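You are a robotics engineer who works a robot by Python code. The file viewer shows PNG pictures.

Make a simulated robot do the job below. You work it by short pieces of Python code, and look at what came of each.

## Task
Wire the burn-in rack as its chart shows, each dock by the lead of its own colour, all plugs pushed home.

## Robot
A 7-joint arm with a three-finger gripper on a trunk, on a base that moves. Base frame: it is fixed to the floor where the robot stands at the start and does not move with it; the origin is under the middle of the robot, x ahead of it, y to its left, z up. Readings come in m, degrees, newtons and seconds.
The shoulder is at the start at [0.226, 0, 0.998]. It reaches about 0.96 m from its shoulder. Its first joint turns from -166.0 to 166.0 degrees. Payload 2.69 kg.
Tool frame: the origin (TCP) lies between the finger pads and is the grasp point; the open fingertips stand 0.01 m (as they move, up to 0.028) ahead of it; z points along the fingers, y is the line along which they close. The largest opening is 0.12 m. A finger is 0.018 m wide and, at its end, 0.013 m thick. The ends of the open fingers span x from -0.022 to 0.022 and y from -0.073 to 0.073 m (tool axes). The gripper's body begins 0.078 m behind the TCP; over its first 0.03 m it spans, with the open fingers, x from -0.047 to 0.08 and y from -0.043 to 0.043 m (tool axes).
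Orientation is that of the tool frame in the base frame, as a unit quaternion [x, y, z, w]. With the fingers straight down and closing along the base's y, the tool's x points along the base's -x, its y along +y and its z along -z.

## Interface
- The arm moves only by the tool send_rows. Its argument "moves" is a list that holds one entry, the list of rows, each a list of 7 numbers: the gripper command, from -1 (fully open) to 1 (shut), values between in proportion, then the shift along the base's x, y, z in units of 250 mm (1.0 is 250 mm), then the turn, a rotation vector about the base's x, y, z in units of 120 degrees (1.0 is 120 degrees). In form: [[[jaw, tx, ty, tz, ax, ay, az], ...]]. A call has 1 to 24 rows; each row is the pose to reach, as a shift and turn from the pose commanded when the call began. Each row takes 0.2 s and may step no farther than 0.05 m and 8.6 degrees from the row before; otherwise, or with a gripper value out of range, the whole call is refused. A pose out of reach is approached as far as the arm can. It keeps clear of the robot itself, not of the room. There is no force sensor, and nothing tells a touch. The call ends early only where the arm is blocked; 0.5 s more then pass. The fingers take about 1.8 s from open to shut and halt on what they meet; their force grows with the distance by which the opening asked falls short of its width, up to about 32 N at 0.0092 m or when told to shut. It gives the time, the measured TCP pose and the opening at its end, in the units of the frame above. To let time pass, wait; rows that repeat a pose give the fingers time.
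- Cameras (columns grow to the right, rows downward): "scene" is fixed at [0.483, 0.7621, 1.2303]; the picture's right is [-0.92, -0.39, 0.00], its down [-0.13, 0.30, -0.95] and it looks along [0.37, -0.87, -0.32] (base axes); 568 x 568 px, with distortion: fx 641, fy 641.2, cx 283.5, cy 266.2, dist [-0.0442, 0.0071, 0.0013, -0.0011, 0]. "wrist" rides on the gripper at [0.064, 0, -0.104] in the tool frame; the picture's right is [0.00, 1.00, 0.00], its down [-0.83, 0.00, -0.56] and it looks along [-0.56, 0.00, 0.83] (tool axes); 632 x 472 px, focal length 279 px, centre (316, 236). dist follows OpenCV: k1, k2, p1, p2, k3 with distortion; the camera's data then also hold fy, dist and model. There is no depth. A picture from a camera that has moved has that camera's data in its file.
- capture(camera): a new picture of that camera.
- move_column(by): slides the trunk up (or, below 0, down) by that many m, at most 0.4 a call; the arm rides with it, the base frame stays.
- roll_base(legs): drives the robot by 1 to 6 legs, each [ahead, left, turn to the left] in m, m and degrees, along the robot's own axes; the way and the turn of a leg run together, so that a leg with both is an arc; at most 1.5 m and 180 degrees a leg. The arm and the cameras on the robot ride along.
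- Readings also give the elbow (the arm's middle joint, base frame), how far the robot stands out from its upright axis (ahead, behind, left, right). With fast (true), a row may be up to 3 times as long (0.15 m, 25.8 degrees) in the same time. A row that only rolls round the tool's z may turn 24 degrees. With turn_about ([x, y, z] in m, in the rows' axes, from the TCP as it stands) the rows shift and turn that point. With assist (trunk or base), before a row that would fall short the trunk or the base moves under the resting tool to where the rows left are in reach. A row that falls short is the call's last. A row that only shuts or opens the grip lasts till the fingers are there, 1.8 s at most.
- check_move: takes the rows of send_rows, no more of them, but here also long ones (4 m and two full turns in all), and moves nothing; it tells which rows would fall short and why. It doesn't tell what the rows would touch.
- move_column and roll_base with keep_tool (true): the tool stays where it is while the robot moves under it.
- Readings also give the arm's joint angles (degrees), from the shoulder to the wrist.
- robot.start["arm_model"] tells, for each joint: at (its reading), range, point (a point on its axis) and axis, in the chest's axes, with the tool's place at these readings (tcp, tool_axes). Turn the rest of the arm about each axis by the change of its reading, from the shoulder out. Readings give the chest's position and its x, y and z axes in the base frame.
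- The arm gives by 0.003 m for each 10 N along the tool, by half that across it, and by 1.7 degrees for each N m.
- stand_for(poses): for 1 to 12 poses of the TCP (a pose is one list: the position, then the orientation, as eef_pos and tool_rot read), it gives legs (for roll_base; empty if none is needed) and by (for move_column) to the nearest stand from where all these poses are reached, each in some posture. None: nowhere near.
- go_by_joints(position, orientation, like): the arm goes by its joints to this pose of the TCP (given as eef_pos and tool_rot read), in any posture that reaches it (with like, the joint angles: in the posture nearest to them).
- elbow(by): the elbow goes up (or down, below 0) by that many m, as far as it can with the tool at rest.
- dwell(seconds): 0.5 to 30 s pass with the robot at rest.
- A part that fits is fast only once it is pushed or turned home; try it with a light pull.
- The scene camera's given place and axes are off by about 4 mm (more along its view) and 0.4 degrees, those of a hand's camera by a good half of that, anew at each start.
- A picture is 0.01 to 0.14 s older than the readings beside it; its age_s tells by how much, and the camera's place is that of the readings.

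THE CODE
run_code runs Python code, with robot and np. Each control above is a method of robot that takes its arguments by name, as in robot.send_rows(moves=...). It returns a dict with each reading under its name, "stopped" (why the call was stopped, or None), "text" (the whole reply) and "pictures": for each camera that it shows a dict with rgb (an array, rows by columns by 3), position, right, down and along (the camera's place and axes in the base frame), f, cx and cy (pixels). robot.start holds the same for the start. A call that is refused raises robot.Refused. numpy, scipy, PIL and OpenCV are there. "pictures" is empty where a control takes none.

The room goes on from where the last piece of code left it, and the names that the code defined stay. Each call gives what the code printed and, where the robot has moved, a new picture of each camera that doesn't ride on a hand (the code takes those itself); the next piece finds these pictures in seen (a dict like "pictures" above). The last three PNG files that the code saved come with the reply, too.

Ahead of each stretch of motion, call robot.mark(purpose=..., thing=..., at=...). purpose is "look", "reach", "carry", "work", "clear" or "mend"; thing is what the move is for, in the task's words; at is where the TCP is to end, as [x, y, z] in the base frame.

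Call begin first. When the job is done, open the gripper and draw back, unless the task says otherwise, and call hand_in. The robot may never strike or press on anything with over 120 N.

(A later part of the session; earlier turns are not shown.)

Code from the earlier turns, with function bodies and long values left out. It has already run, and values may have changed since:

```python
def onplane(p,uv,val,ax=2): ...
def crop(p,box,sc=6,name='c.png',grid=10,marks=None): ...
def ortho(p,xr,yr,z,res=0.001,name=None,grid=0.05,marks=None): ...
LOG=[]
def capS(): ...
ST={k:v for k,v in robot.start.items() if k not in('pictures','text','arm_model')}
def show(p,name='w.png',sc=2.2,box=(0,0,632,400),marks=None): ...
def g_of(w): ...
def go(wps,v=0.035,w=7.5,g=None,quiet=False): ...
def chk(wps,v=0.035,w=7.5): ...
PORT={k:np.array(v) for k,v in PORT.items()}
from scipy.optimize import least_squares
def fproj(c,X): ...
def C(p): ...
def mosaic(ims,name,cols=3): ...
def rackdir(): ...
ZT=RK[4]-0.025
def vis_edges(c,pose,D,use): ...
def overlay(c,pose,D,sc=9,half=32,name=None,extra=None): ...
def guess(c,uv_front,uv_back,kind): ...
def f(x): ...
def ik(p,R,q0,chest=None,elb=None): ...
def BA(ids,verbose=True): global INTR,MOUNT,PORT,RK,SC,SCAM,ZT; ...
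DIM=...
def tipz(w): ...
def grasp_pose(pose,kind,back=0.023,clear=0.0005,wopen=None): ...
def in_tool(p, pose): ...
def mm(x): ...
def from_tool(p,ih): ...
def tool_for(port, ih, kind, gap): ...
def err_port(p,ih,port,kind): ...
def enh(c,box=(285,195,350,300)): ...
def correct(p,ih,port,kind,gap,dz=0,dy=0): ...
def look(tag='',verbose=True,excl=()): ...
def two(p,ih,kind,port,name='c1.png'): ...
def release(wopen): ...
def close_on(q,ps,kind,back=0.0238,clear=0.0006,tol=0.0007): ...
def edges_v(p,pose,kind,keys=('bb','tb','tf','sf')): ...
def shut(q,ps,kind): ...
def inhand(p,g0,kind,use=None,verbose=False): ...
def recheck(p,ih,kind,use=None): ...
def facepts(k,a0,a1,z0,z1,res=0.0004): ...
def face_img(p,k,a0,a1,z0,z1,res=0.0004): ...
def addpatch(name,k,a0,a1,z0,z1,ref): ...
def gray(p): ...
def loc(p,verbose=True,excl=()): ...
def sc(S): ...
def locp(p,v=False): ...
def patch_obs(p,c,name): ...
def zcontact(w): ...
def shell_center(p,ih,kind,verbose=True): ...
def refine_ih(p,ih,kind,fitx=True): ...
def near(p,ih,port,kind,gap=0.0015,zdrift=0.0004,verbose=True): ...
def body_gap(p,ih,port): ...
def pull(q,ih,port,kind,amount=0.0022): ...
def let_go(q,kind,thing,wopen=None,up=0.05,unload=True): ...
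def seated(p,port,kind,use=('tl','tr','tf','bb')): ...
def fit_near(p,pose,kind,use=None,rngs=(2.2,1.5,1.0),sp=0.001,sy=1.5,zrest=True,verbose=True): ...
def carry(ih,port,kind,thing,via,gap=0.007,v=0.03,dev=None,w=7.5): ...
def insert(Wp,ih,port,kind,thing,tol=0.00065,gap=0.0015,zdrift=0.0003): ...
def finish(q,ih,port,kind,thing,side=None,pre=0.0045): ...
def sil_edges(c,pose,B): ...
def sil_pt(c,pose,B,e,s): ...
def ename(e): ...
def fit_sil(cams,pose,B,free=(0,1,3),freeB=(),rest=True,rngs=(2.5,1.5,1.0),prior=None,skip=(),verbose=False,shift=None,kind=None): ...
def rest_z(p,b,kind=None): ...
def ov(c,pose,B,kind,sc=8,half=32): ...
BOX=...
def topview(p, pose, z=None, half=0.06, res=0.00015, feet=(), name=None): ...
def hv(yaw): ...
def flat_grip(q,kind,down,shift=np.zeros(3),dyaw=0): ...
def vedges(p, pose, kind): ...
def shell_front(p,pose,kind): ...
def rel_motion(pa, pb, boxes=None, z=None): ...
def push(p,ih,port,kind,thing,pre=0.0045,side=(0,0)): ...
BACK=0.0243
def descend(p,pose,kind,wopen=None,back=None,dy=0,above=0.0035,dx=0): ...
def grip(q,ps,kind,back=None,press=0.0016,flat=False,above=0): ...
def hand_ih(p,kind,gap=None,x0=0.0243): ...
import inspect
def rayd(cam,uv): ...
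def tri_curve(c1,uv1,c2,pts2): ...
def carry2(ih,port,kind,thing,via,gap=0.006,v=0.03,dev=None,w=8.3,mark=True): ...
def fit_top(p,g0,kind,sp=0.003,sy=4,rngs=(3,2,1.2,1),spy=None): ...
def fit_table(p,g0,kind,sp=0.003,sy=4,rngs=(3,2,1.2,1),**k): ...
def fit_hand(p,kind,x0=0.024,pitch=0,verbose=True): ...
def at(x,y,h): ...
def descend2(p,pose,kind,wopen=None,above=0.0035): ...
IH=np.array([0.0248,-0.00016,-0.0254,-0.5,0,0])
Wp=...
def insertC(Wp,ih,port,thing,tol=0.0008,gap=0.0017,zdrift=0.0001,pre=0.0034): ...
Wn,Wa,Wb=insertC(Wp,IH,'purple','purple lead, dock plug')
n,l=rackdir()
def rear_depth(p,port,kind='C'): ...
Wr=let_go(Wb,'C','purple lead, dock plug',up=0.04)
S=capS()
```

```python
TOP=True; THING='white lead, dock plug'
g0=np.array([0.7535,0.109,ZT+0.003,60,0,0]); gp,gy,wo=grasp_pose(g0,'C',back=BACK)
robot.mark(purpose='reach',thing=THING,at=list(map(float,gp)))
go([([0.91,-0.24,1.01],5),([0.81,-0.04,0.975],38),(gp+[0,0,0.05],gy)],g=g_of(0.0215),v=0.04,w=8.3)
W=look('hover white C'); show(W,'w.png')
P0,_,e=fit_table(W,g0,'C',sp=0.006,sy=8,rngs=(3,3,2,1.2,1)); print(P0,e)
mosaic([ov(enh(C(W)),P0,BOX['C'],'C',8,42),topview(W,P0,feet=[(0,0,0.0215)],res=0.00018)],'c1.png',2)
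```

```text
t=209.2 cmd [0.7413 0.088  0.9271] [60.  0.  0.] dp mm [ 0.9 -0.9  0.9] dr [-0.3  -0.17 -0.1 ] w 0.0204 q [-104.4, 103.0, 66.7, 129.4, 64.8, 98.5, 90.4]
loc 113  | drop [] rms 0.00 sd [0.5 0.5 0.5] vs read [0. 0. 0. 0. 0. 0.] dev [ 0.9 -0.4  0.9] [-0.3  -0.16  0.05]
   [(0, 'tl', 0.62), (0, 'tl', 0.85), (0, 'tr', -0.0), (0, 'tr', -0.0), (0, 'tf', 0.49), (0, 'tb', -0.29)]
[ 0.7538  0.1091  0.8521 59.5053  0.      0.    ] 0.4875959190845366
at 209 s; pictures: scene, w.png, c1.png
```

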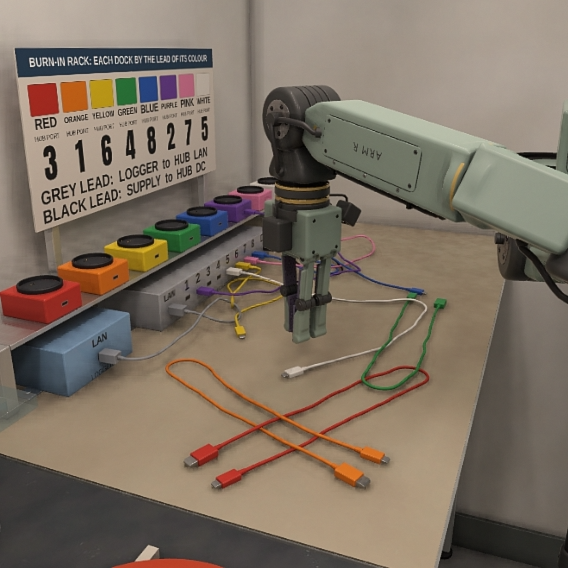

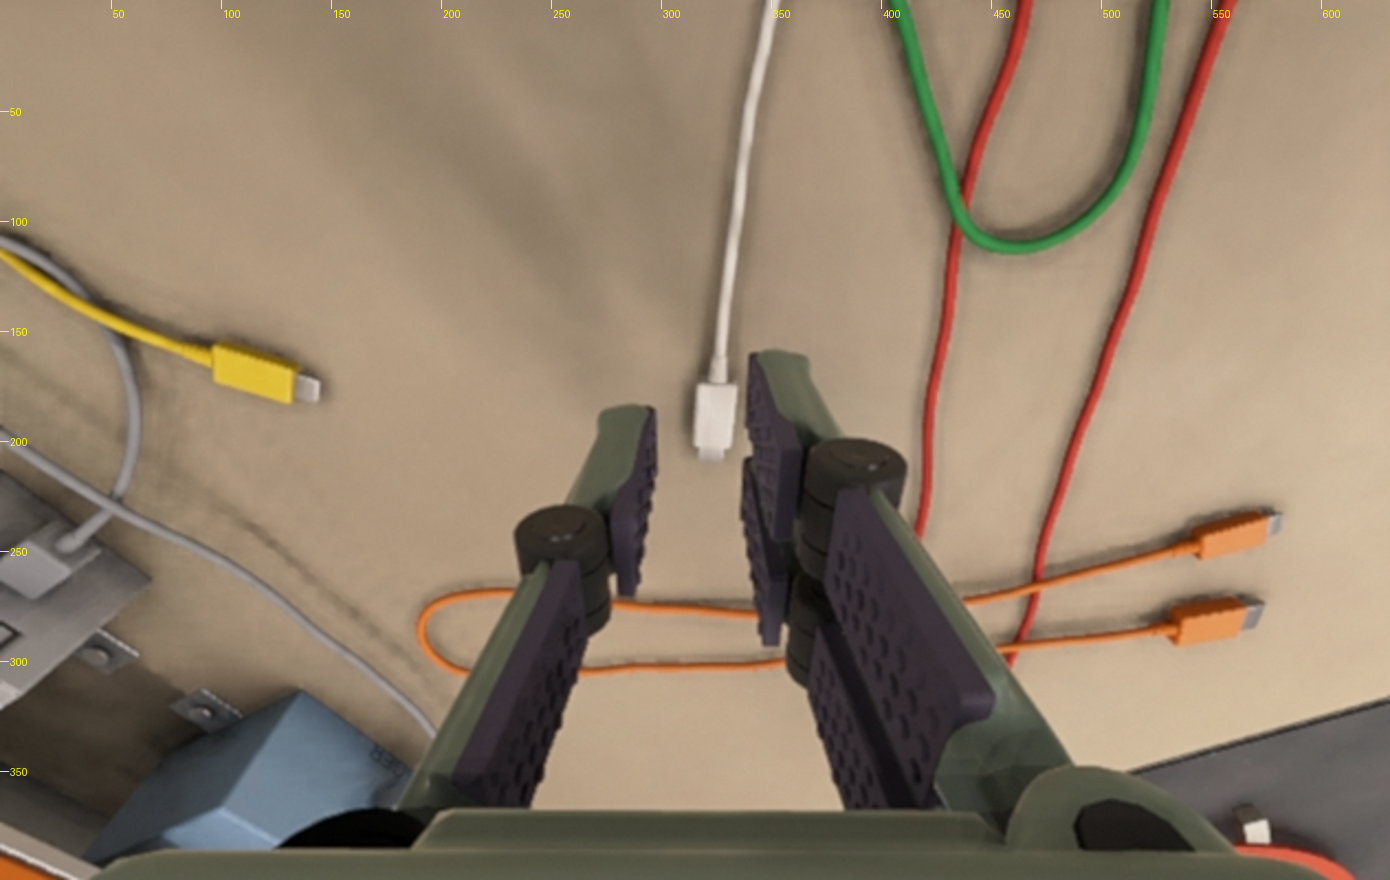

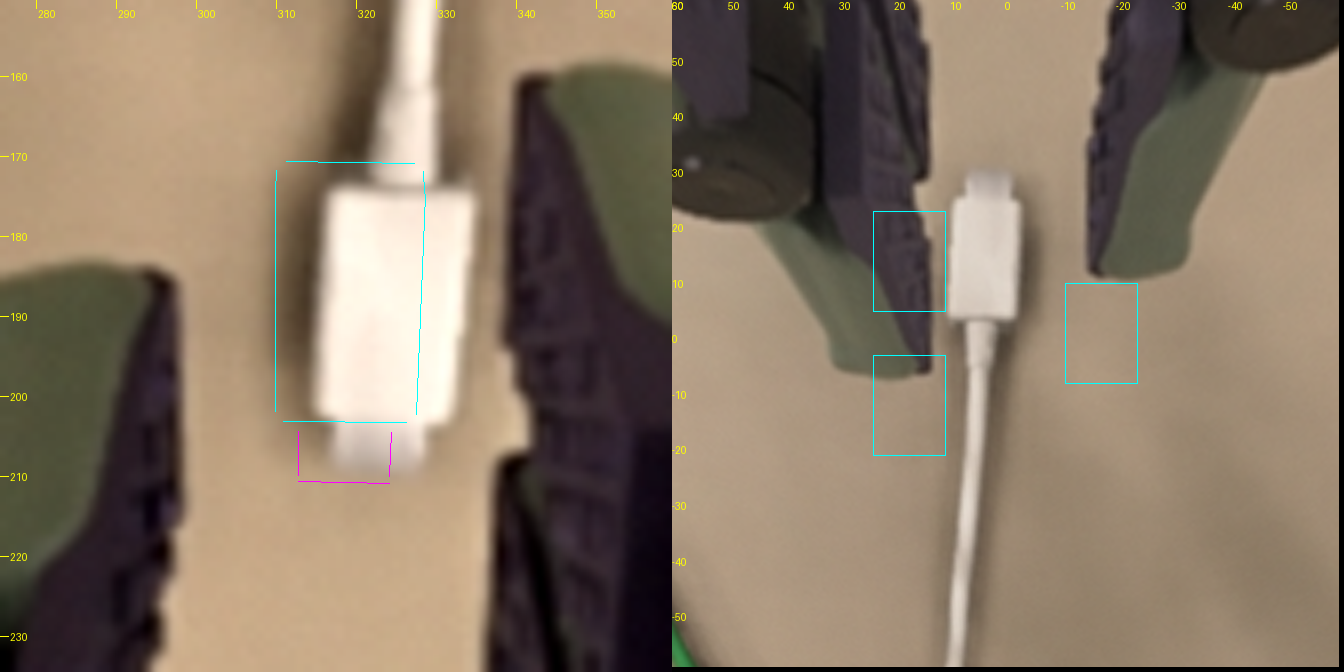

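```python
g1=guess(C(W),(323,203),(325.6,174),'C')
P0,_,e=fit_table(W,g1,'C',sp=0.002,sy=4,rngs=(2,1.2,1)); print(P0,e)
assert e<0.5
Wq,Ps=descend(W,P0,'C')
it=in_tool(Wq,Ps); ov(enh(C(Wq)),Ps,BOX['C'],'C',8,42).save('c2.png')
```

```text
len 0.0215
   [(0, 'tl', -0.01), (0, 'tl', -0.1), (0, 'tr', 0.01), (0, 'tr', 0.11), (0, 'tf', 0.16), (0, 'tb', -0.14)]
[ 0.7512  0.111   0.8521 56.7152  0.      0.    ] 0.1054006948379693
t=210.3 cmd [0.737  0.091  0.8802] [56.7  0.   0. ] dp mm [-1.  -1.1  1.6] dr [ 0.    0.   -0.15] w 0.0204 q [-105.4, 99.1, 72.4, 133.1, 71.2, 96.4, 93.1]
loc 114  | drop [] rms 0.00 sd [0.5 0.5 0.5] vs read [0. 0. 0. 0. 0. 0.] dev [-0.6 -0.6  1.1] [ 0.05 -0.05  0.04]
   [(0, 'tl', 0.08), (0, 'tl', -0.06), (0, 'tr', -0.05), (0, 'tr', 0.04), (0, 'tf', 0.43), (0, 'tb', -0.21)]
plug in tool [ 24.27  -1.12 -29.14  -0.62  -0.07   0.01] e 0.20 above contact 3.7 mm
at 210 s; pictures: scene, c2.png
```

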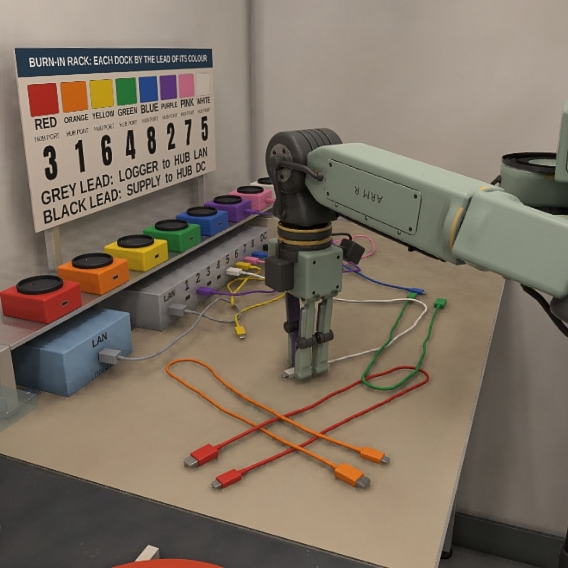

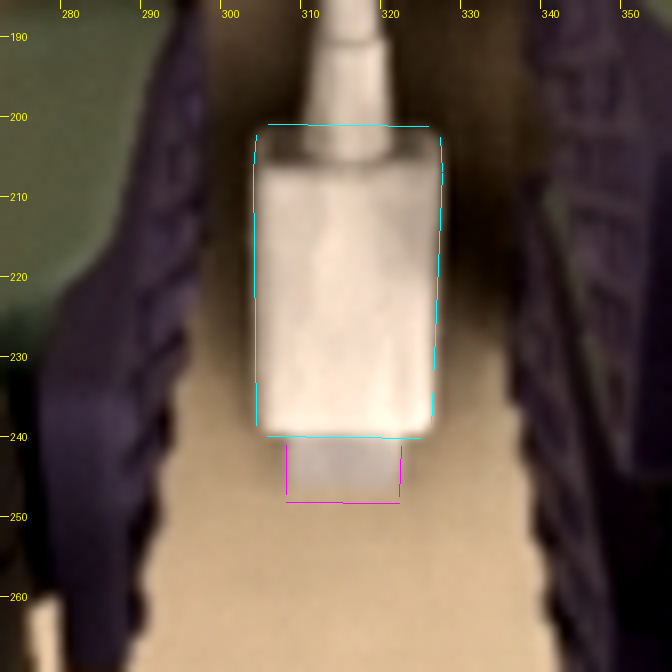

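```python
Wg,IH0=grip(Wq,Ps,'C',press=0.002); IH=hand_ih(Wg,'C',0.0003)
tp,ty=tool_for('white',IH,'C',-0.011)
chk([([0.74,0.09,0.90],56),([0.76,-0.02,0.94],35),([0.79,-0.2,0.975],10),([0.83,-0.37,0.985],0),([0.90,-0.478,0.98],0),(tp,ty)])
```

```text
t=212.1 cmd [0.7377 0.0905 0.8739] [56.7  0.   0. ] dp mm [-2.1  0.4  3.1] dr [ 0.    0.   -0.15] w 0.0129 q [-105.5, 98.8, 73.0, 133.4, 71.8, 96.1, 93.1]
loc 115  | drop [] rms 0.00 sd [0.5 0.5 0.5] vs read [0. 0. 0. 0. 0. 0.] dev [-1.7  0.5  2.6] [ 0.04 -0.02  0.01]
tip gap -0.52 by reading before: 4.29, commanded down 6.29
   [(0, 'tl', -0.07), (0, 'tl', 0.17), (0, 'tr', 0.13), (0, 'tr', -0.39), (0, 'tf', 1.25), (0, 'tb', -0.35)]
in hand [ 25.15  -0.29 -24.74  -0.92  -0.05  -0.01] e 0.56
edges {'bb': array([205.28,  40.57]), 'tb': array([212.45,  21.13]), 'tf': array([244.61,  50.41])}
   [(0, 'tl', -0.01), (0, 'tl', 0.1), (0, 'tr', 0.1), (0, 'tr', -0.34), (0, 'tf', -0.84), (0, 'tb', 0.31)]
in hand [ 24.02  -0.3  -25.17  -1.22  -0.05  -0.01] e 0.40
shell centre y 0.01 mm at x 27.7, width 8.10, strength 26
ih [ 23.67  -0.15 -25.17  -0.52   0.     0.  ]
every row is in reach
at 212 s; pictures: scene, g.png
```

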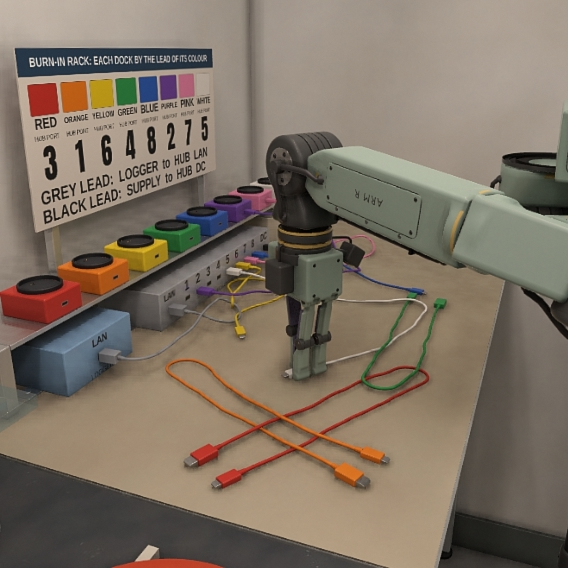

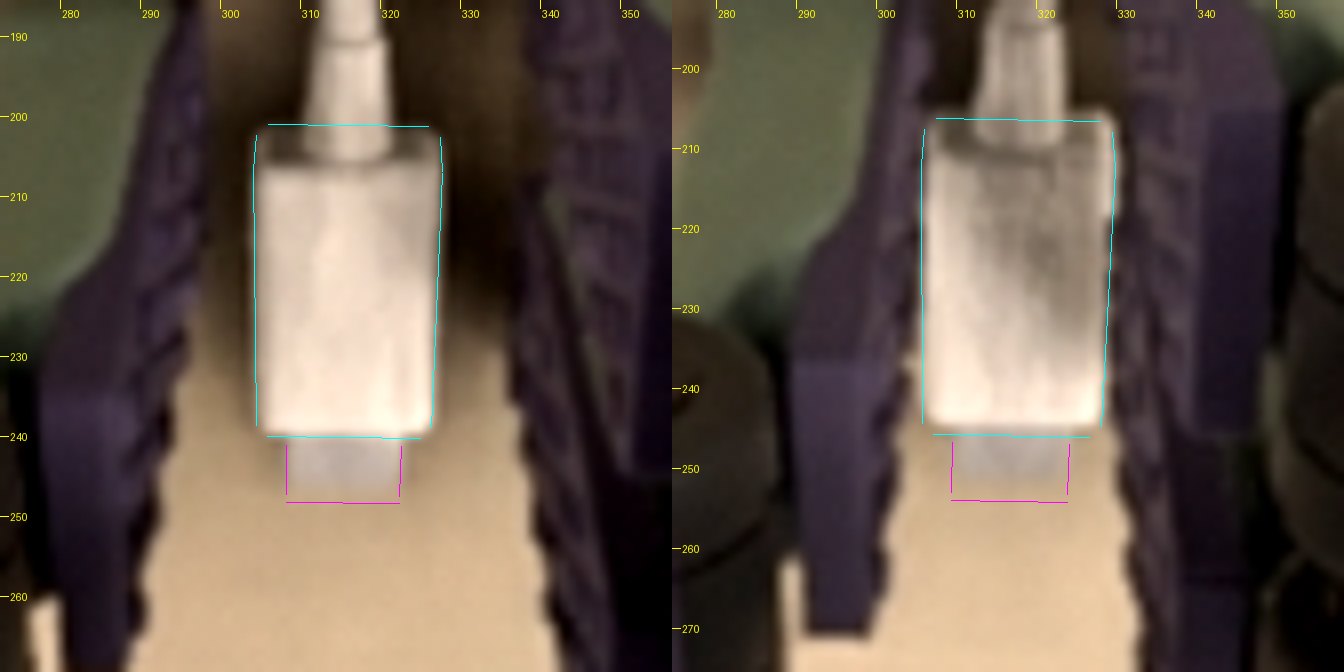

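```python
IH=np.array([0.0243,-0.00015,-0.02535,-0.5,0,0]); tp,ty=tool_for('white',IH,'C',0.006)
robot.mark(purpose='carry',thing=THING,at=list(map(float,tp)))
go([([0.74,0.085,0.895],55),([0.745,-0.02,0.925],30),([0.76,-0.2,0.95],5),([0.80,-0.36,0.975],-8),([0.86,-0.455,0.982],-3)],v=0.035)
W=look('mid white'); show(W,'w.png')
S=capS(); crop(enh(sc(S)),(220,195,480,405),5,'c2.png')
```

```text
t=216.6 cmd [ 0.86  -0.455  0.982] [-3.  0.  0.] dp mm [-0.1  1.4  0.9] dr [0.   0.11 0.02] w 0.0129 q [-6.9, 112.8, 79.9, 88.9, 67.0, 99.8, 96.9]
loc 116 white d7 DCD DCC supD supC supM DCM | drop [] rms 0.06 sd [0.18 0.15 0.21] vs read [ 0.06  0.16  0.37  0.   -0.04 -0.02] dev [0.3 1.6 0.9] [-0.02  0.01  0.05]
at 217 s; pictures: scene, w.png, c2.png
```

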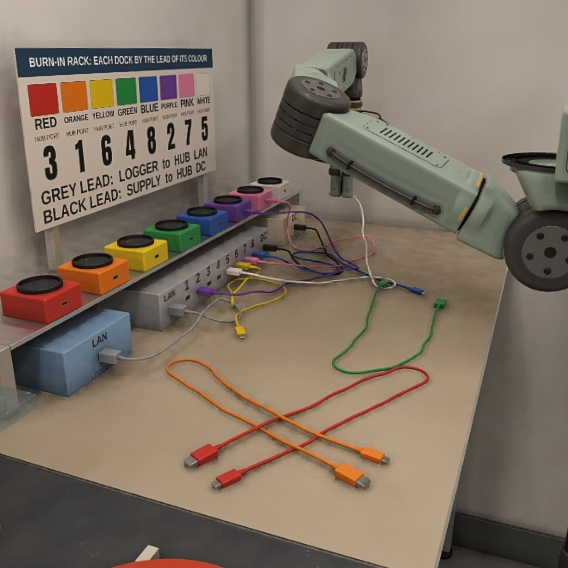

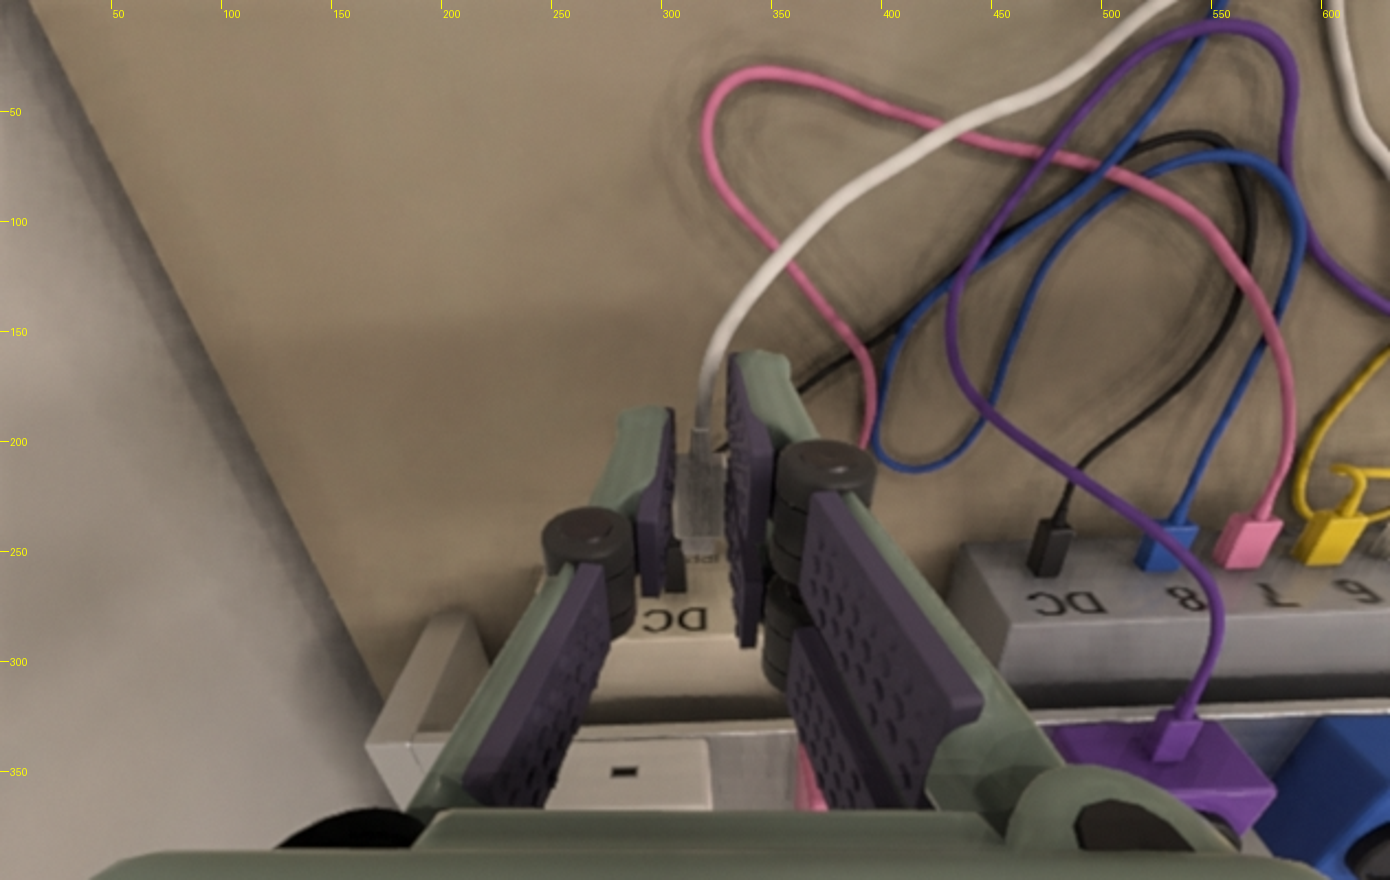

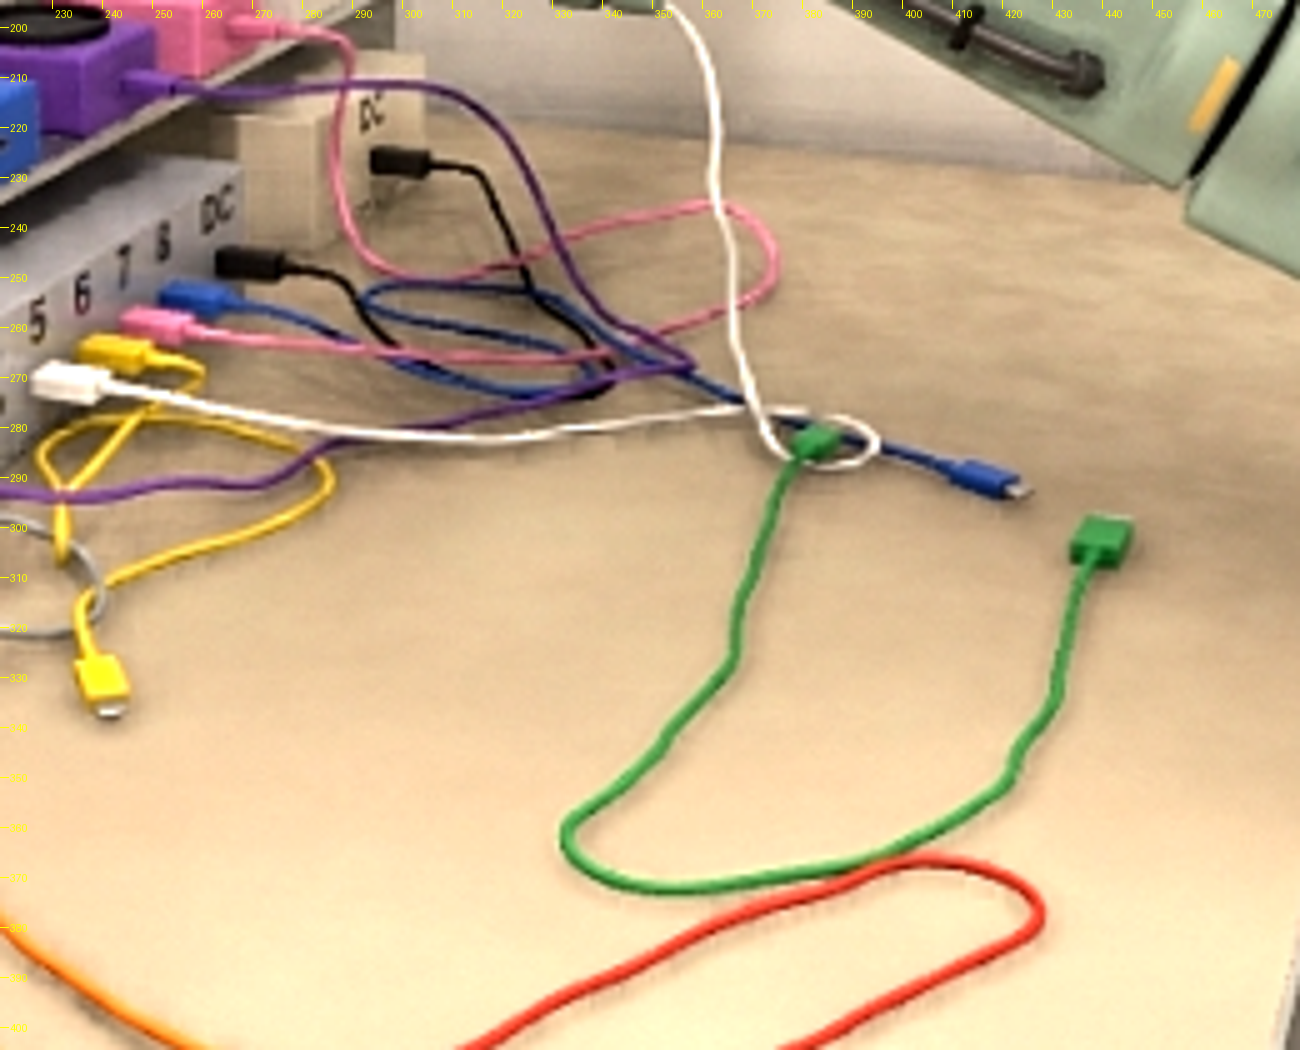

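```python
Wp=carry(IH,'white','C',THING,[([0.92,-0.485,0.977],0)],w=8.5,gap=0.006,v=0.025)
show(Wp,'w.png'); two(Wp,IH,'C','white')
S=capS(); crop(enh(sc(S)),(220,195,480,405),5,'c2.png')
```

```text
t=218.5 cmd [ 0.9664 -0.489   0.9703] [1.1 0.  0. ] dp mm [-1.  -0.1  1.3] dr [-0.11 -0.12 -0.04] w 0.0129 q [5.1, 110.0, 87.1, 61.2, 73.6, 101.7, 110.5]
loc 117 white | drop [] rms 0.01 sd [0.32 0.09 0.4 ] vs read [ 0.13  0.59  0.11  0.01 -0.01  0.01] dev [-0.6  0.2  1. ] [-0.09 -0.13  0.04]
err [-6.03  0.15  0.24  0.04  0.13 -0.09]
at 219 s; pictures: scene, w.png, c1.png, c2.png
```

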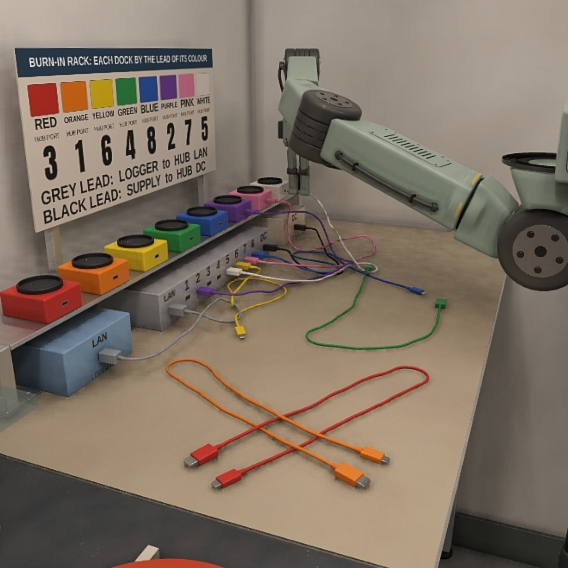

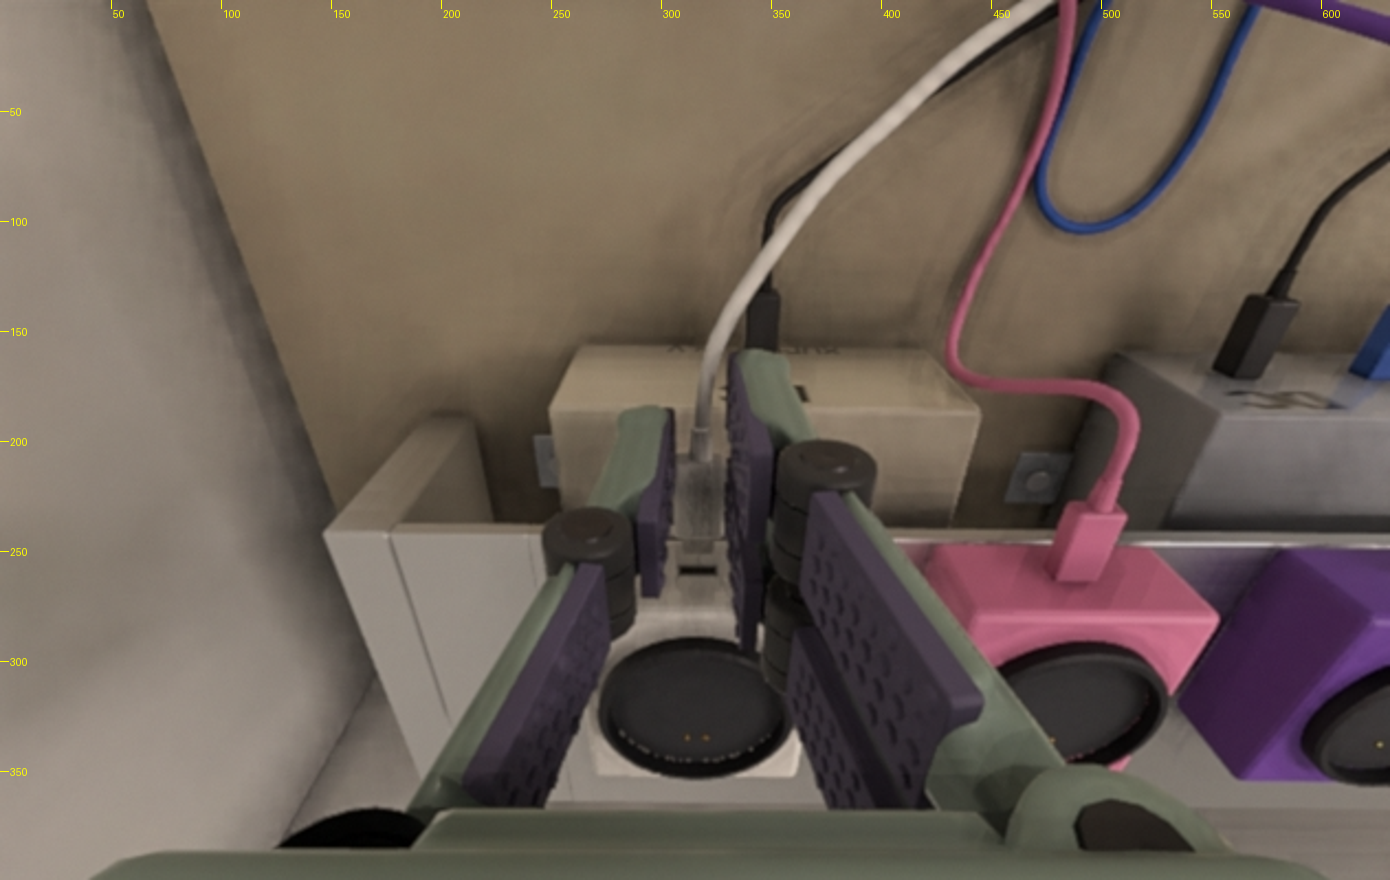

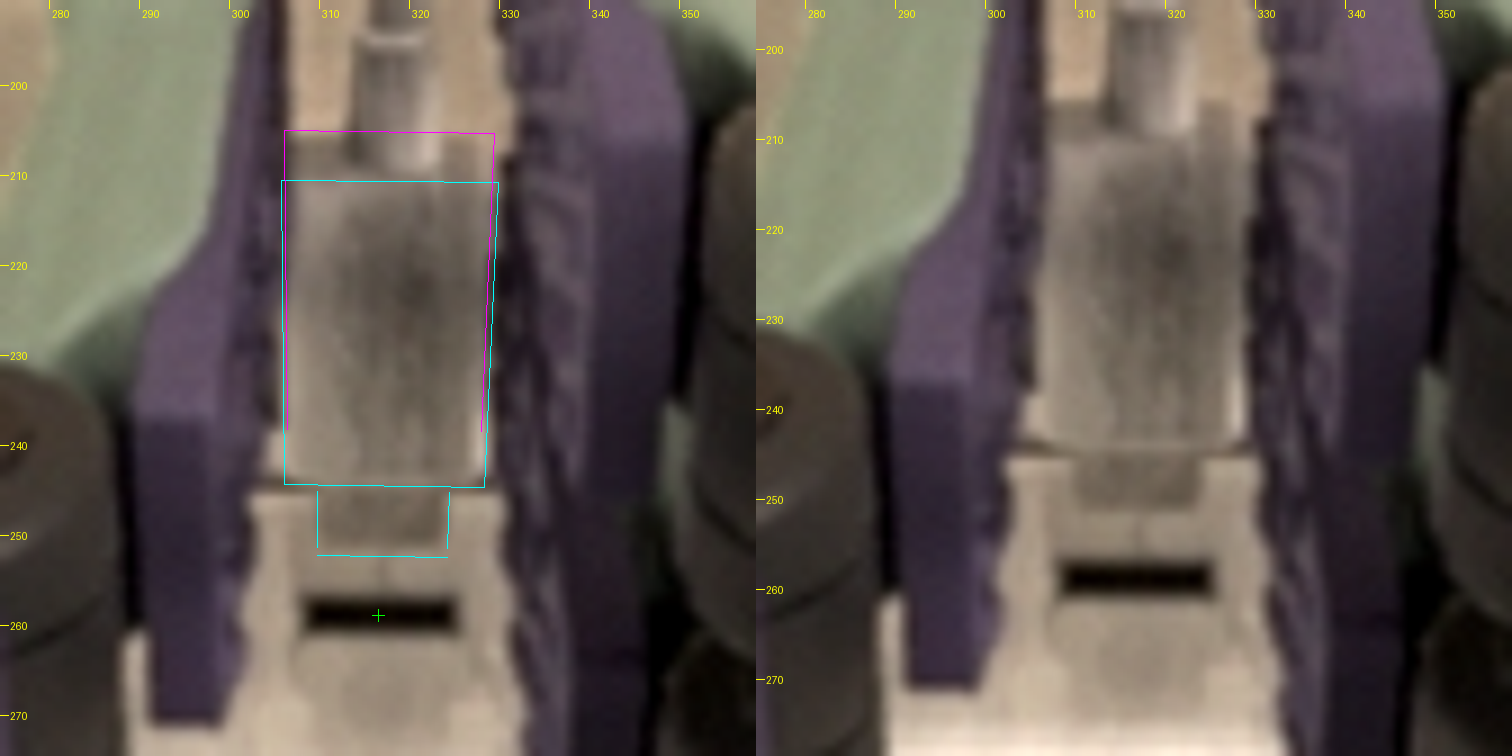

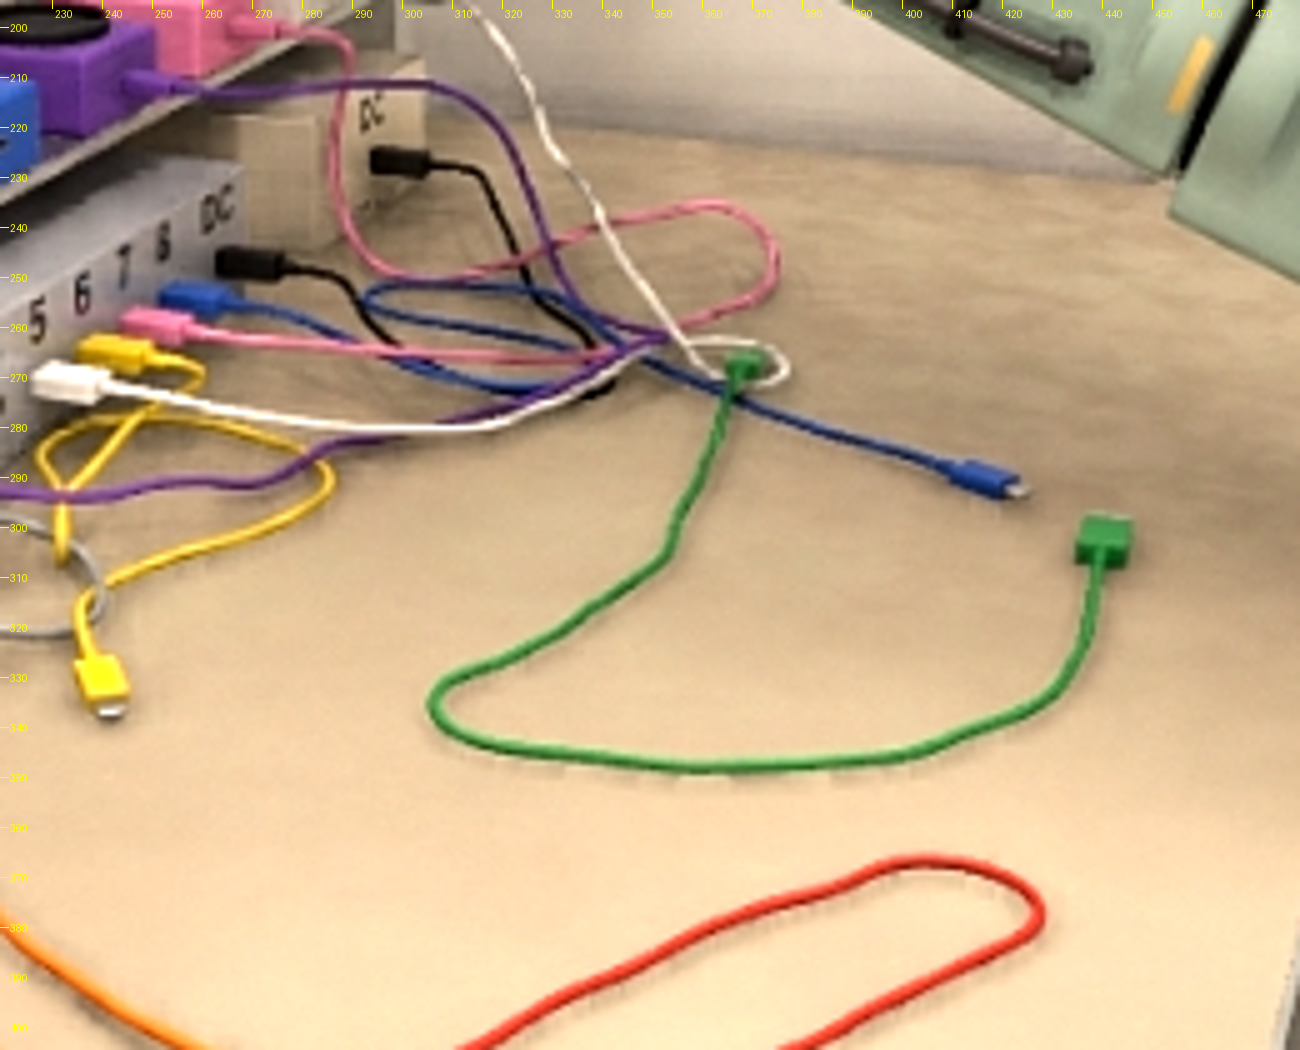

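```python
Wn,Wa,Wb=insertC(Wp,IH,'white',THING)
```

```text
t=219.5 cmd [ 0.9708 -0.4891  0.9699] [1.1 0.  0. ] dp mm [-0.5 -1.4  1.4] dr [-0.11 -0.12 -0.04] w 0.0129 q [5.7, 109.9, 87.4, 59.8, 73.9, 101.9, 111.4]
loc 118  | drop [] rms 0.00 sd [0.5 0.5 0.5] vs read [0. 0. 0. 0. 0. 0.] dev [ 0.3 -1.1  0.6] [-0.15 -0.17  0.01]
err [-0.82 -1.34 -0.49  0.02  0.17 -0.15]
at 220 s; pictures: scene, c2.png
```

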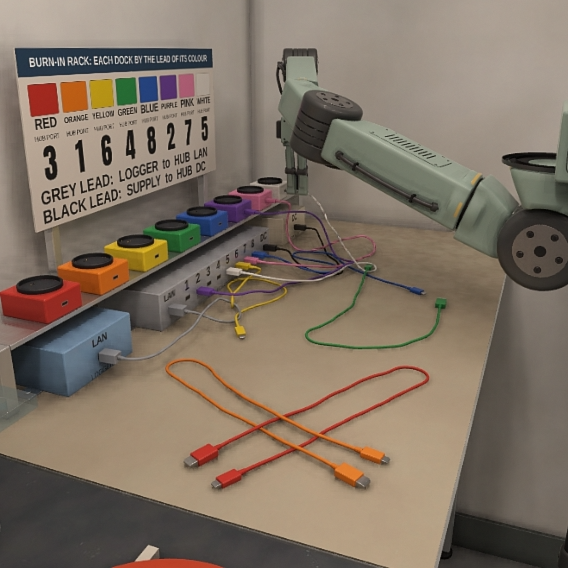

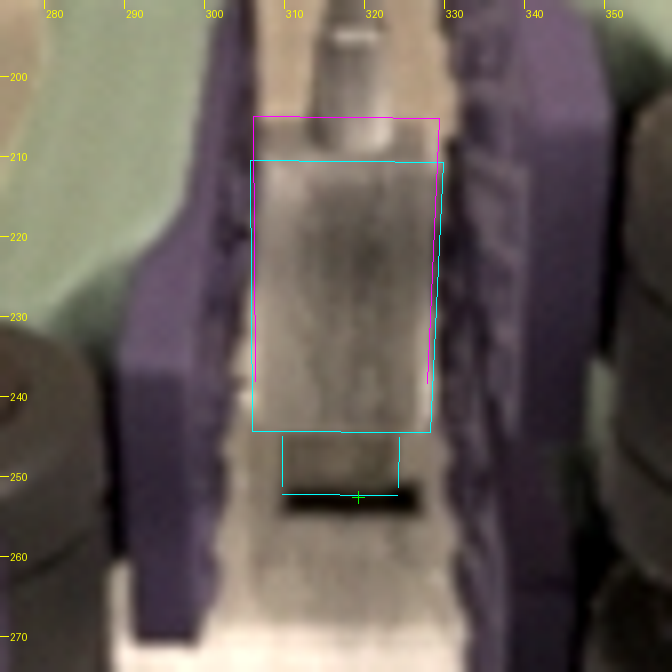

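```python
mosaic([crop(LOG[i] if False else dict(LOG[i]),bx,8,None) for i,bx in ((109,(290,315,345,350)),(118,(290,315,345,350)),(118,(450,200,505,235)),(118,(460,315,515,350)))],'c1.png',2)
```

```text
at 220 s; pictures: c1.png
```

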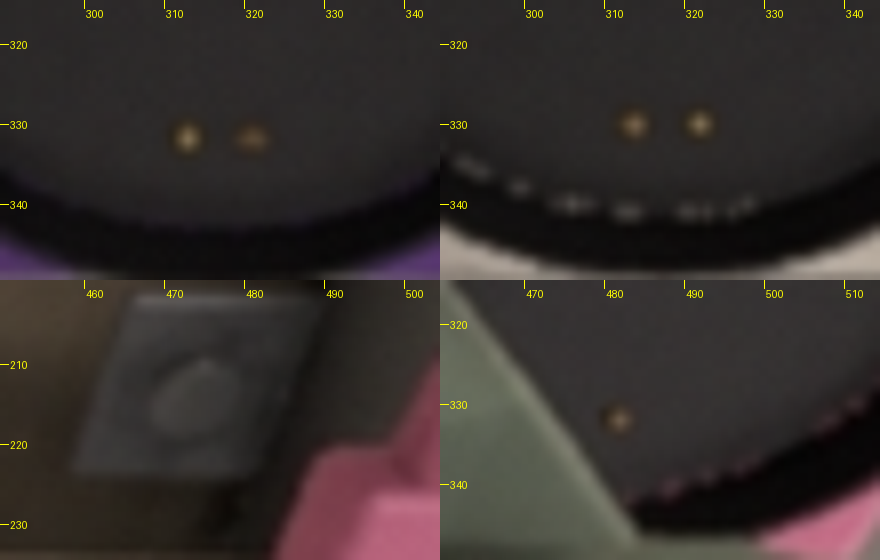

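```python
DOCKS=['red','orange','yellow','green','blue','purple','pink','white']
def pin_obs(p,uv,r=3):
    a=p['rgb'].astype(float); u,v=np.round(uv).astype(int)
    if not(12<u<620 and 12<v<362): return None
    s=a[...,0]-a[...,2]*0.3; w=s[v-r:v+r+1,u-r:u+r+1]; j,i=np.unravel_index(w.argmax(),w.shape); u+=i-r; v+=j-r
    big=s[v-4:v+5,u-4:u+5]; ring=np.r_[big[0],big[-1],big[1:-1,0],big[1:-1,-1]]; bg=np.median(ring)
    if bg>60 or np.percentile(ring,85)-bg>6: return None
    w=s[v-2:v+3,u-2:u+3]-bg
    if w.max()<18 or a[v,u,0]-a[v,u,2]<12: return None
    w=np.clip(w-0.15*w.max(),0,None); yy,xx=np.mgrid[-2:3,-2:3]
    return np.array([u+(w*xx).sum()/w.sum(),v+(w*yy).sum()/w.sum()])
n,l=rackdir()
# first guess from two pictures
o1,d1=rayd(C(LOG[109]),(317,331.8)); o2,d2=rayd(C(LOG[112]),(317.5,294))
s=np.linalg.lstsq(np.c_[d1,-d2],o2-o1,rcond=None)[0]; X=o1+s[0]*d1; off=X-PORT['purple']; print(off@n,off@l,off[2])
PIN=np.array([off@n,0.0025,off[2]])
def pinX(k,sg,P=None):
    P=PIN if P is None else P; return PORT[k]+n*P[0]+l*sg*P[1]+[0,0,P[2]]
for it_ in range(3):
    ob=[]
    for p in LOG:
        if p.get('nobs',0)<4: continue
        c=C(p)
        for k in DOCKS:
            for sg in (-1,1):
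                Xp=pinX(k,sg)
                if np.dot(Xp-c['position'],c['along'])<0.05: continue
                uv=fproj(c,Xp); m=pin_obs(p,uv)
                if m is not None and np.linalg.norm(m-uv)<2.5: ob.append((p['idx'],k,sg,m))
    f=lambda x: np.concatenate([fproj(C(LOG[i]),pinX(k,sg,x*1e-3))-m for i,k,sg,m in ob])
    s=least_squares(f,PIN*1e3,loss='soft_l1',f_scale=0.2); PIN=s.x*1e-3
    print(len(ob),s.x.round(2),'rms',np.sqrt((s.fun**2).mean()).round(2))
for o_,r in zip(ob,s.fun.reshape(-1,2)): print(o_[:3],r.round(2),end='; ')
```

```text
0.04562295481806094 0.00014169391027563132 0.018856838760376693
52 [47.08  2.63 17.69] rms 0.5
56 [47.24  2.67 17.56] rms 0.46
56 [47.24  2.67 17.56] rms 0.46
(1, 'orange', 1) [-0.05  0.02]; (1, 'blue', -1) [-0.82  0.42]; (1, 'blue', 1) [2.27 0.42]; (63, 'pink', -1) [-0.99 -0.18]; (63, 'pink', 1) [-0.47 -0.02]; (63, 'white', -1) [-0.46  0.04]; (63, 'white', 1) [-0.08  0.19]; (64, 'purple', 1) [-0.65  0.23]; (64, 'pink', -1) [-0.06 -0.41]; (64, 'pink', 1) [-0.36 -0.37]; (64, 'white', -1) [-0.46 -0.28]; (64, 'white', 1) [-0.52 -0.12]; (65, 'purple', 1) [-0.64 -0.32]; (65, 'pink', -1) [-0.63 -0.14]; (65, 'white', 1) [-0.26  0.18]; (66, 'purple', 1) [-0.2  -0.25]; (66, 'pink', -1) [-0.3   0.13]; (66, 'pink', 1) [ 0.15 -0.01]; (66, 'white', -1) [-0.45 -0.16]; (66, 'white', 1) [-0.39 -0.06]; (67, 'purple', 1) [-0.39 -0.31]; (67, 'pink', -1) [-0.73  0.46]; (67, 'pink', 1) [-0.07 -0.44]; (67, 'white', -1) [-0.46  0.24]; (67, 'white', 1) [-0.06  0.31]; (68, 'blue', -1) [-0.73  0.26]; (68, 'blue', 1) [-0.36  0.43]; (68, 'pink', -1) [ 0.1  -0.15]; (68, 'pink', 1) [-0.06 -0.07]; (68, 'white', 1) [-0.69 -0.24]; (108, 'purple', -1) [-0.57  0.19]; (108, 'purple', 1) [-0.21  0.24]; (108, 'pink', -1) [-0.07  0.14]; (108, 'pink', 1) [-0.18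  0.2 ]; (109, 'purple', -1) [-0.58 -0.12]; (109, 'purple', 1) [-0.13 -0.12]; (109, 'pink', -1) [-0.23 -0.48]; (110, 'blue', -1) [-0.46 -0.25]; (110, 'blue', 1) [-0.57  0.16]; (110, 'purple', -1) [-0.84 -0.97]; (110, 'purple', 1) [ 0.21 -0.73]; (110, 'pink', -1) [ 0.01 -1.07]; (110, 'pink', 1) [ 0.36 -1.09]; (111, 'blue', 1) [-0.3   0.02]; (111, 'purple', -1) [-0.58  0.04]; (111, 'purple', 1) [-0.51  0.13]; (111, 'pink', -1) [-0.21  0.12]; (111, 'pink', 1) [-0.36  0.25]; (112, 'green', -1) [-0.55  0.11]; (112, 'green', 1) [-0.46  0.2 ]; (112, 'purple', -1) [-0.05  0.24]; (112, 'purple', 1) [-0.04  0.33]; (112, 'pink', -1) [0.76 0.32]; (112, 'pink', 1) [-0.18  0.3 ]; (112, 'white', -1) [-0.52  0.37]; (112, 'white', 1) [-0.54 -0.77];
at 220 s; pictures: none, as the robot has not moved
```

```python
PINY=0.0
def pinX(k,sg,P=None):
    P=PIN if P is None else P; return PORT[k]+n0*P[0]+l0*(sg*P[1]+P[3])+[0,0,P[2]]
n0,l0=rackdir(); ob=[o_ for o_ in ob if o_[0] not in (1,110)]
f=lambda x: np.concatenate([fproj(C(LOG[i]),pinX(k,sg,x*1e-3))-m for i,k,sg,m in ob])
s=least_squares(f,np.r_[PIN[:3]*1e3,0],loss='soft_l1',f_scale=0.2); PIN=s.x*1e-3; print(s.x.round(2),np.sqrt((s.fun**2).mean()))
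src=inspect.getsource(loc)
src=src.replace("    d=np.zeros(6);drop=[]","""    for k in DOCKS:
        for sg_ in (-1,1):
            Xp=pinX(k,sg_); nm='p%s%+d'%(k[:2],sg_)
            if np.dot(Xp-c['position'],c['along'])<0.05 or nm in excl: continue
            uv=fproj(c,Xp); m=pin_obs(p,uv)
            if m is not None and np.linalg.norm(m-uv)<3.2: obs[nm]=m;XX[nm]=Xp
    d=np.zeros(6);drop=[]""").replace("0.07 if k in PORT else 0.1 for","0.07 if k in PORT else (0.25 if k[-1]=='1' and k[-2] in '+-' else 0.1) for").replace("e=np.linalg.norm(s.fun[:-6].reshape(-1,2)*sg,axis=1)","e=np.linalg.norm(s.fun[:-6].reshape(-1,2)*np.minimum(sg,0.1),axis=1)")
_loc=loc; exec(src); LOCSRC=src
for i in (117,118):
    p=loc(LOG[i]); print(mm(err_port(p,IH,'white','C')))
overlay(enh(C(Wn)),from_tool(Wn,IH),DIM['C'],8,42,None,extra=PORT['white']).save('c2.png')
```

```text
[47.14  2.62 17.62  0.25] 0.2750406847212914
loc 117 white pwh-1 pwh+1 | drop [] rms 0.08 sd [0.23 0.09 0.3 ] vs read [ 0.37  0.62 -0.17  0.04  0.03 -0.07] dev [-0.3  0.2  0.7] [-0.06 -0.1  -0.04]
[-5.8   0.14 -0.05 -0.04  0.1  -0.06]
loc 118 ppi+1 pwh-1 pwh+1 | drop [] rms 0.06 sd [0.27 0.17 0.24] vs read [-0.32  0.26  0.34  0.02 -0.02  0.04] dev [-0.  -0.9  0.9] [-0.13 -0.19  0.06]
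[-1.13 -1.05 -0.14  0.06  0.19 -0.14]
at 220 s; pictures: c2.png
```

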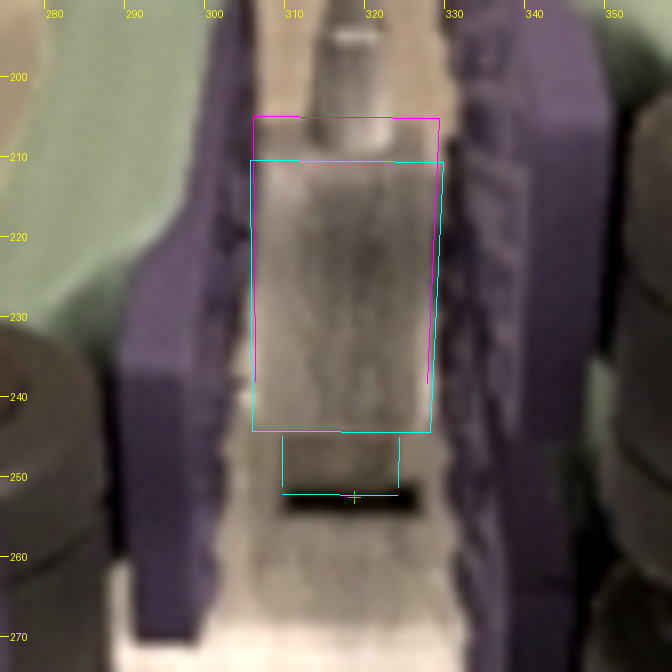

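```python
Wa,Wb=finish(Wn,IH,'white','C',THING,side=(0.0009,0.0001),pre=0.0038)
for p in (Wa,Wb):
    if p is not None: print('tcp to port',round(-(p['tp']-PORT['white'])@n0*1000,2))
```

```text
t=221.1 cmd [ 0.9825 -0.4881  0.97  ] [1.1 0.  0. ] dp mm [-3.9 -0.9  1.7] dr [-0.    0.46 -0.16] w 0.0129 q [6.9, 109.6, 87.9, 56.4, 74.1, 102.7, 113.6]
loc 119 ppi-1 ppi+1 pwh-1 pwh+1 | drop [] rms 0.13 sd [0.25 0.16 0.24] vs read [-0.46 -0.17  0.37  0.06 -0.01 -0.01] dev [-3.7 -0.8  1.4] [ 0.09  0.48 -0.08]
body gap 0.18 mm slip -0.18 err [ 6.62 -0.05  0.12 -0.08 -0.47  0.09]
t=222.0 cmd [ 0.9766 -0.4881  0.97  ] [1.1 0.  0. ] dp mm [ 1.7 -0.8  1.4] dr [-0.23 -0.12 -0.16] w 0.0129 q [6.1, 109.7, 87.6, 58.1, 74.3, 101.9, 112.7]
loc 120 ppi-1 ppi+1 pwh-1 pwh+1 | drop [] rms 0.15 sd [0.25 0.17 0.23] vs read [-0.33  0.09  0.15  0.03 -0.01  0.  ] dev [ 1.6 -1.   1.4] [-0.18 -0.22 -0.02]
after pull: body gap 0.50 mm err [ 6.3  -0.34  0.47 -0.02  0.21 -0.18]
tcp to port 24.27
tcp to port 24.9
at 222 s; pictures: scene, c1.png
```

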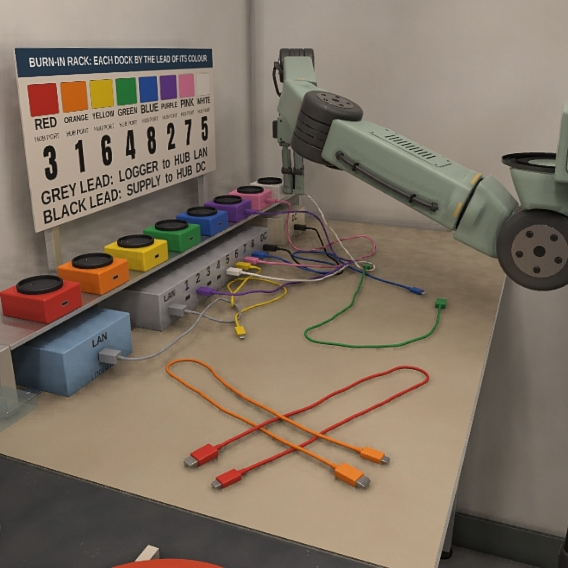

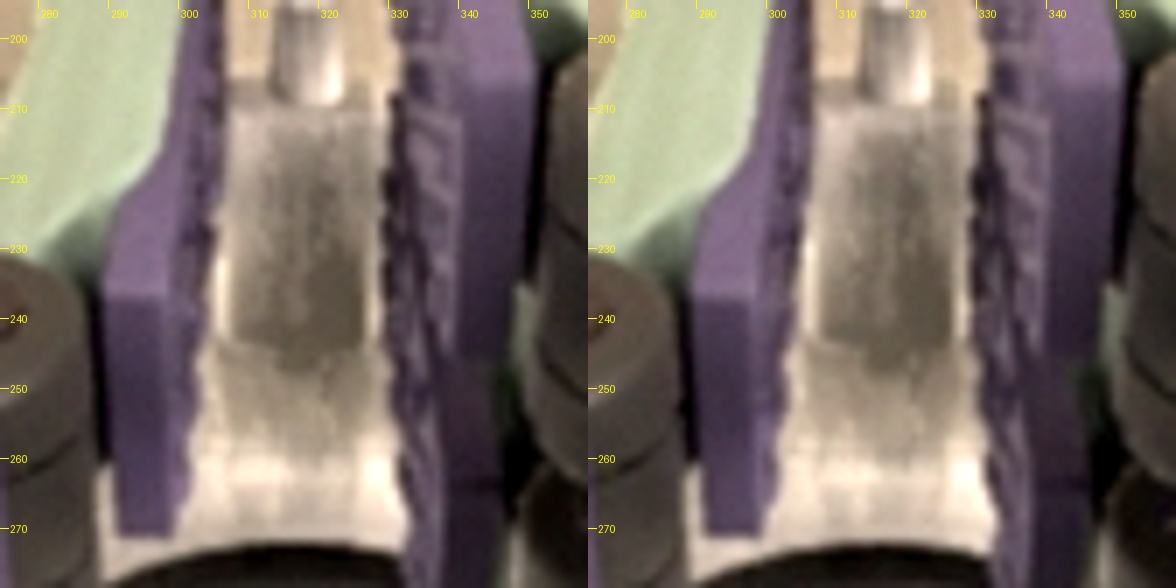

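```python
Wr=let_go(Wb,'C',THING,up=0.045); seated(Wr,'white','C',use=('tl','tr','tb')); show(Wr,'w.png'); TOP=False
S=capS(); ortho(sc(S),(0.5,1.05),(-0.65,0.38),ZT+0.003,0.0008,'o.png'); crop(enh(sc(S)),(320,240,460,320),9,'c2.png')
print(ST)
```

```text
loc 121 ppu+1 pwh+1 | drop ['ppu-1'] rms 0.04 sd [0.3  0.24 0.31] vs read [-0.44  0.11  0.24  0.03  0.    0.08] dev [-0.8 -0.2  3. ] [ 0.16 -0.13  0.01]
   [(0, 'tl', 0.26), (0, 'tl', -0.52), (0, 'tr', -0.26), (0, 'tr', 0.53), (0, 'tb', -0.0)]
white seated gap 0.66 side 0.12 yaw 1.7 e 0.37
{'stopped': None, 'time': 223.6, 'eef_pos': [0.9637, -0.4886, 1.0182], 'tool_rot': [-0.008, 1.0, 0.001, 0.001], 'gripper_width': 0.0204, 'joint angles': [7.6, 113.3, 86.1, 55.3, 72.6, 106.2, 112.9], 'elbow': [0.7945, -0.1856, 1.1424], "joints allow a turn about the tool's z of": [60.0, -290.0], 'trunk travel left (down, up)': [-0.575, 0.038], 'robot x, y, heading': [0.2458, -0.1059, -0.1], 'stands out': [0.765, 0.306, 0.306, 0.427], 'chest position': [0.3726, -0.1085, 0.999], 'chest axes': [[1.0, -0.0018, 0.0002], [0.0018, 1.0, -0.0001], [-0.0002, 0.0001, 1.0]]}
at 224 s; pictures: scene, w.png, o.png, c2.png
```

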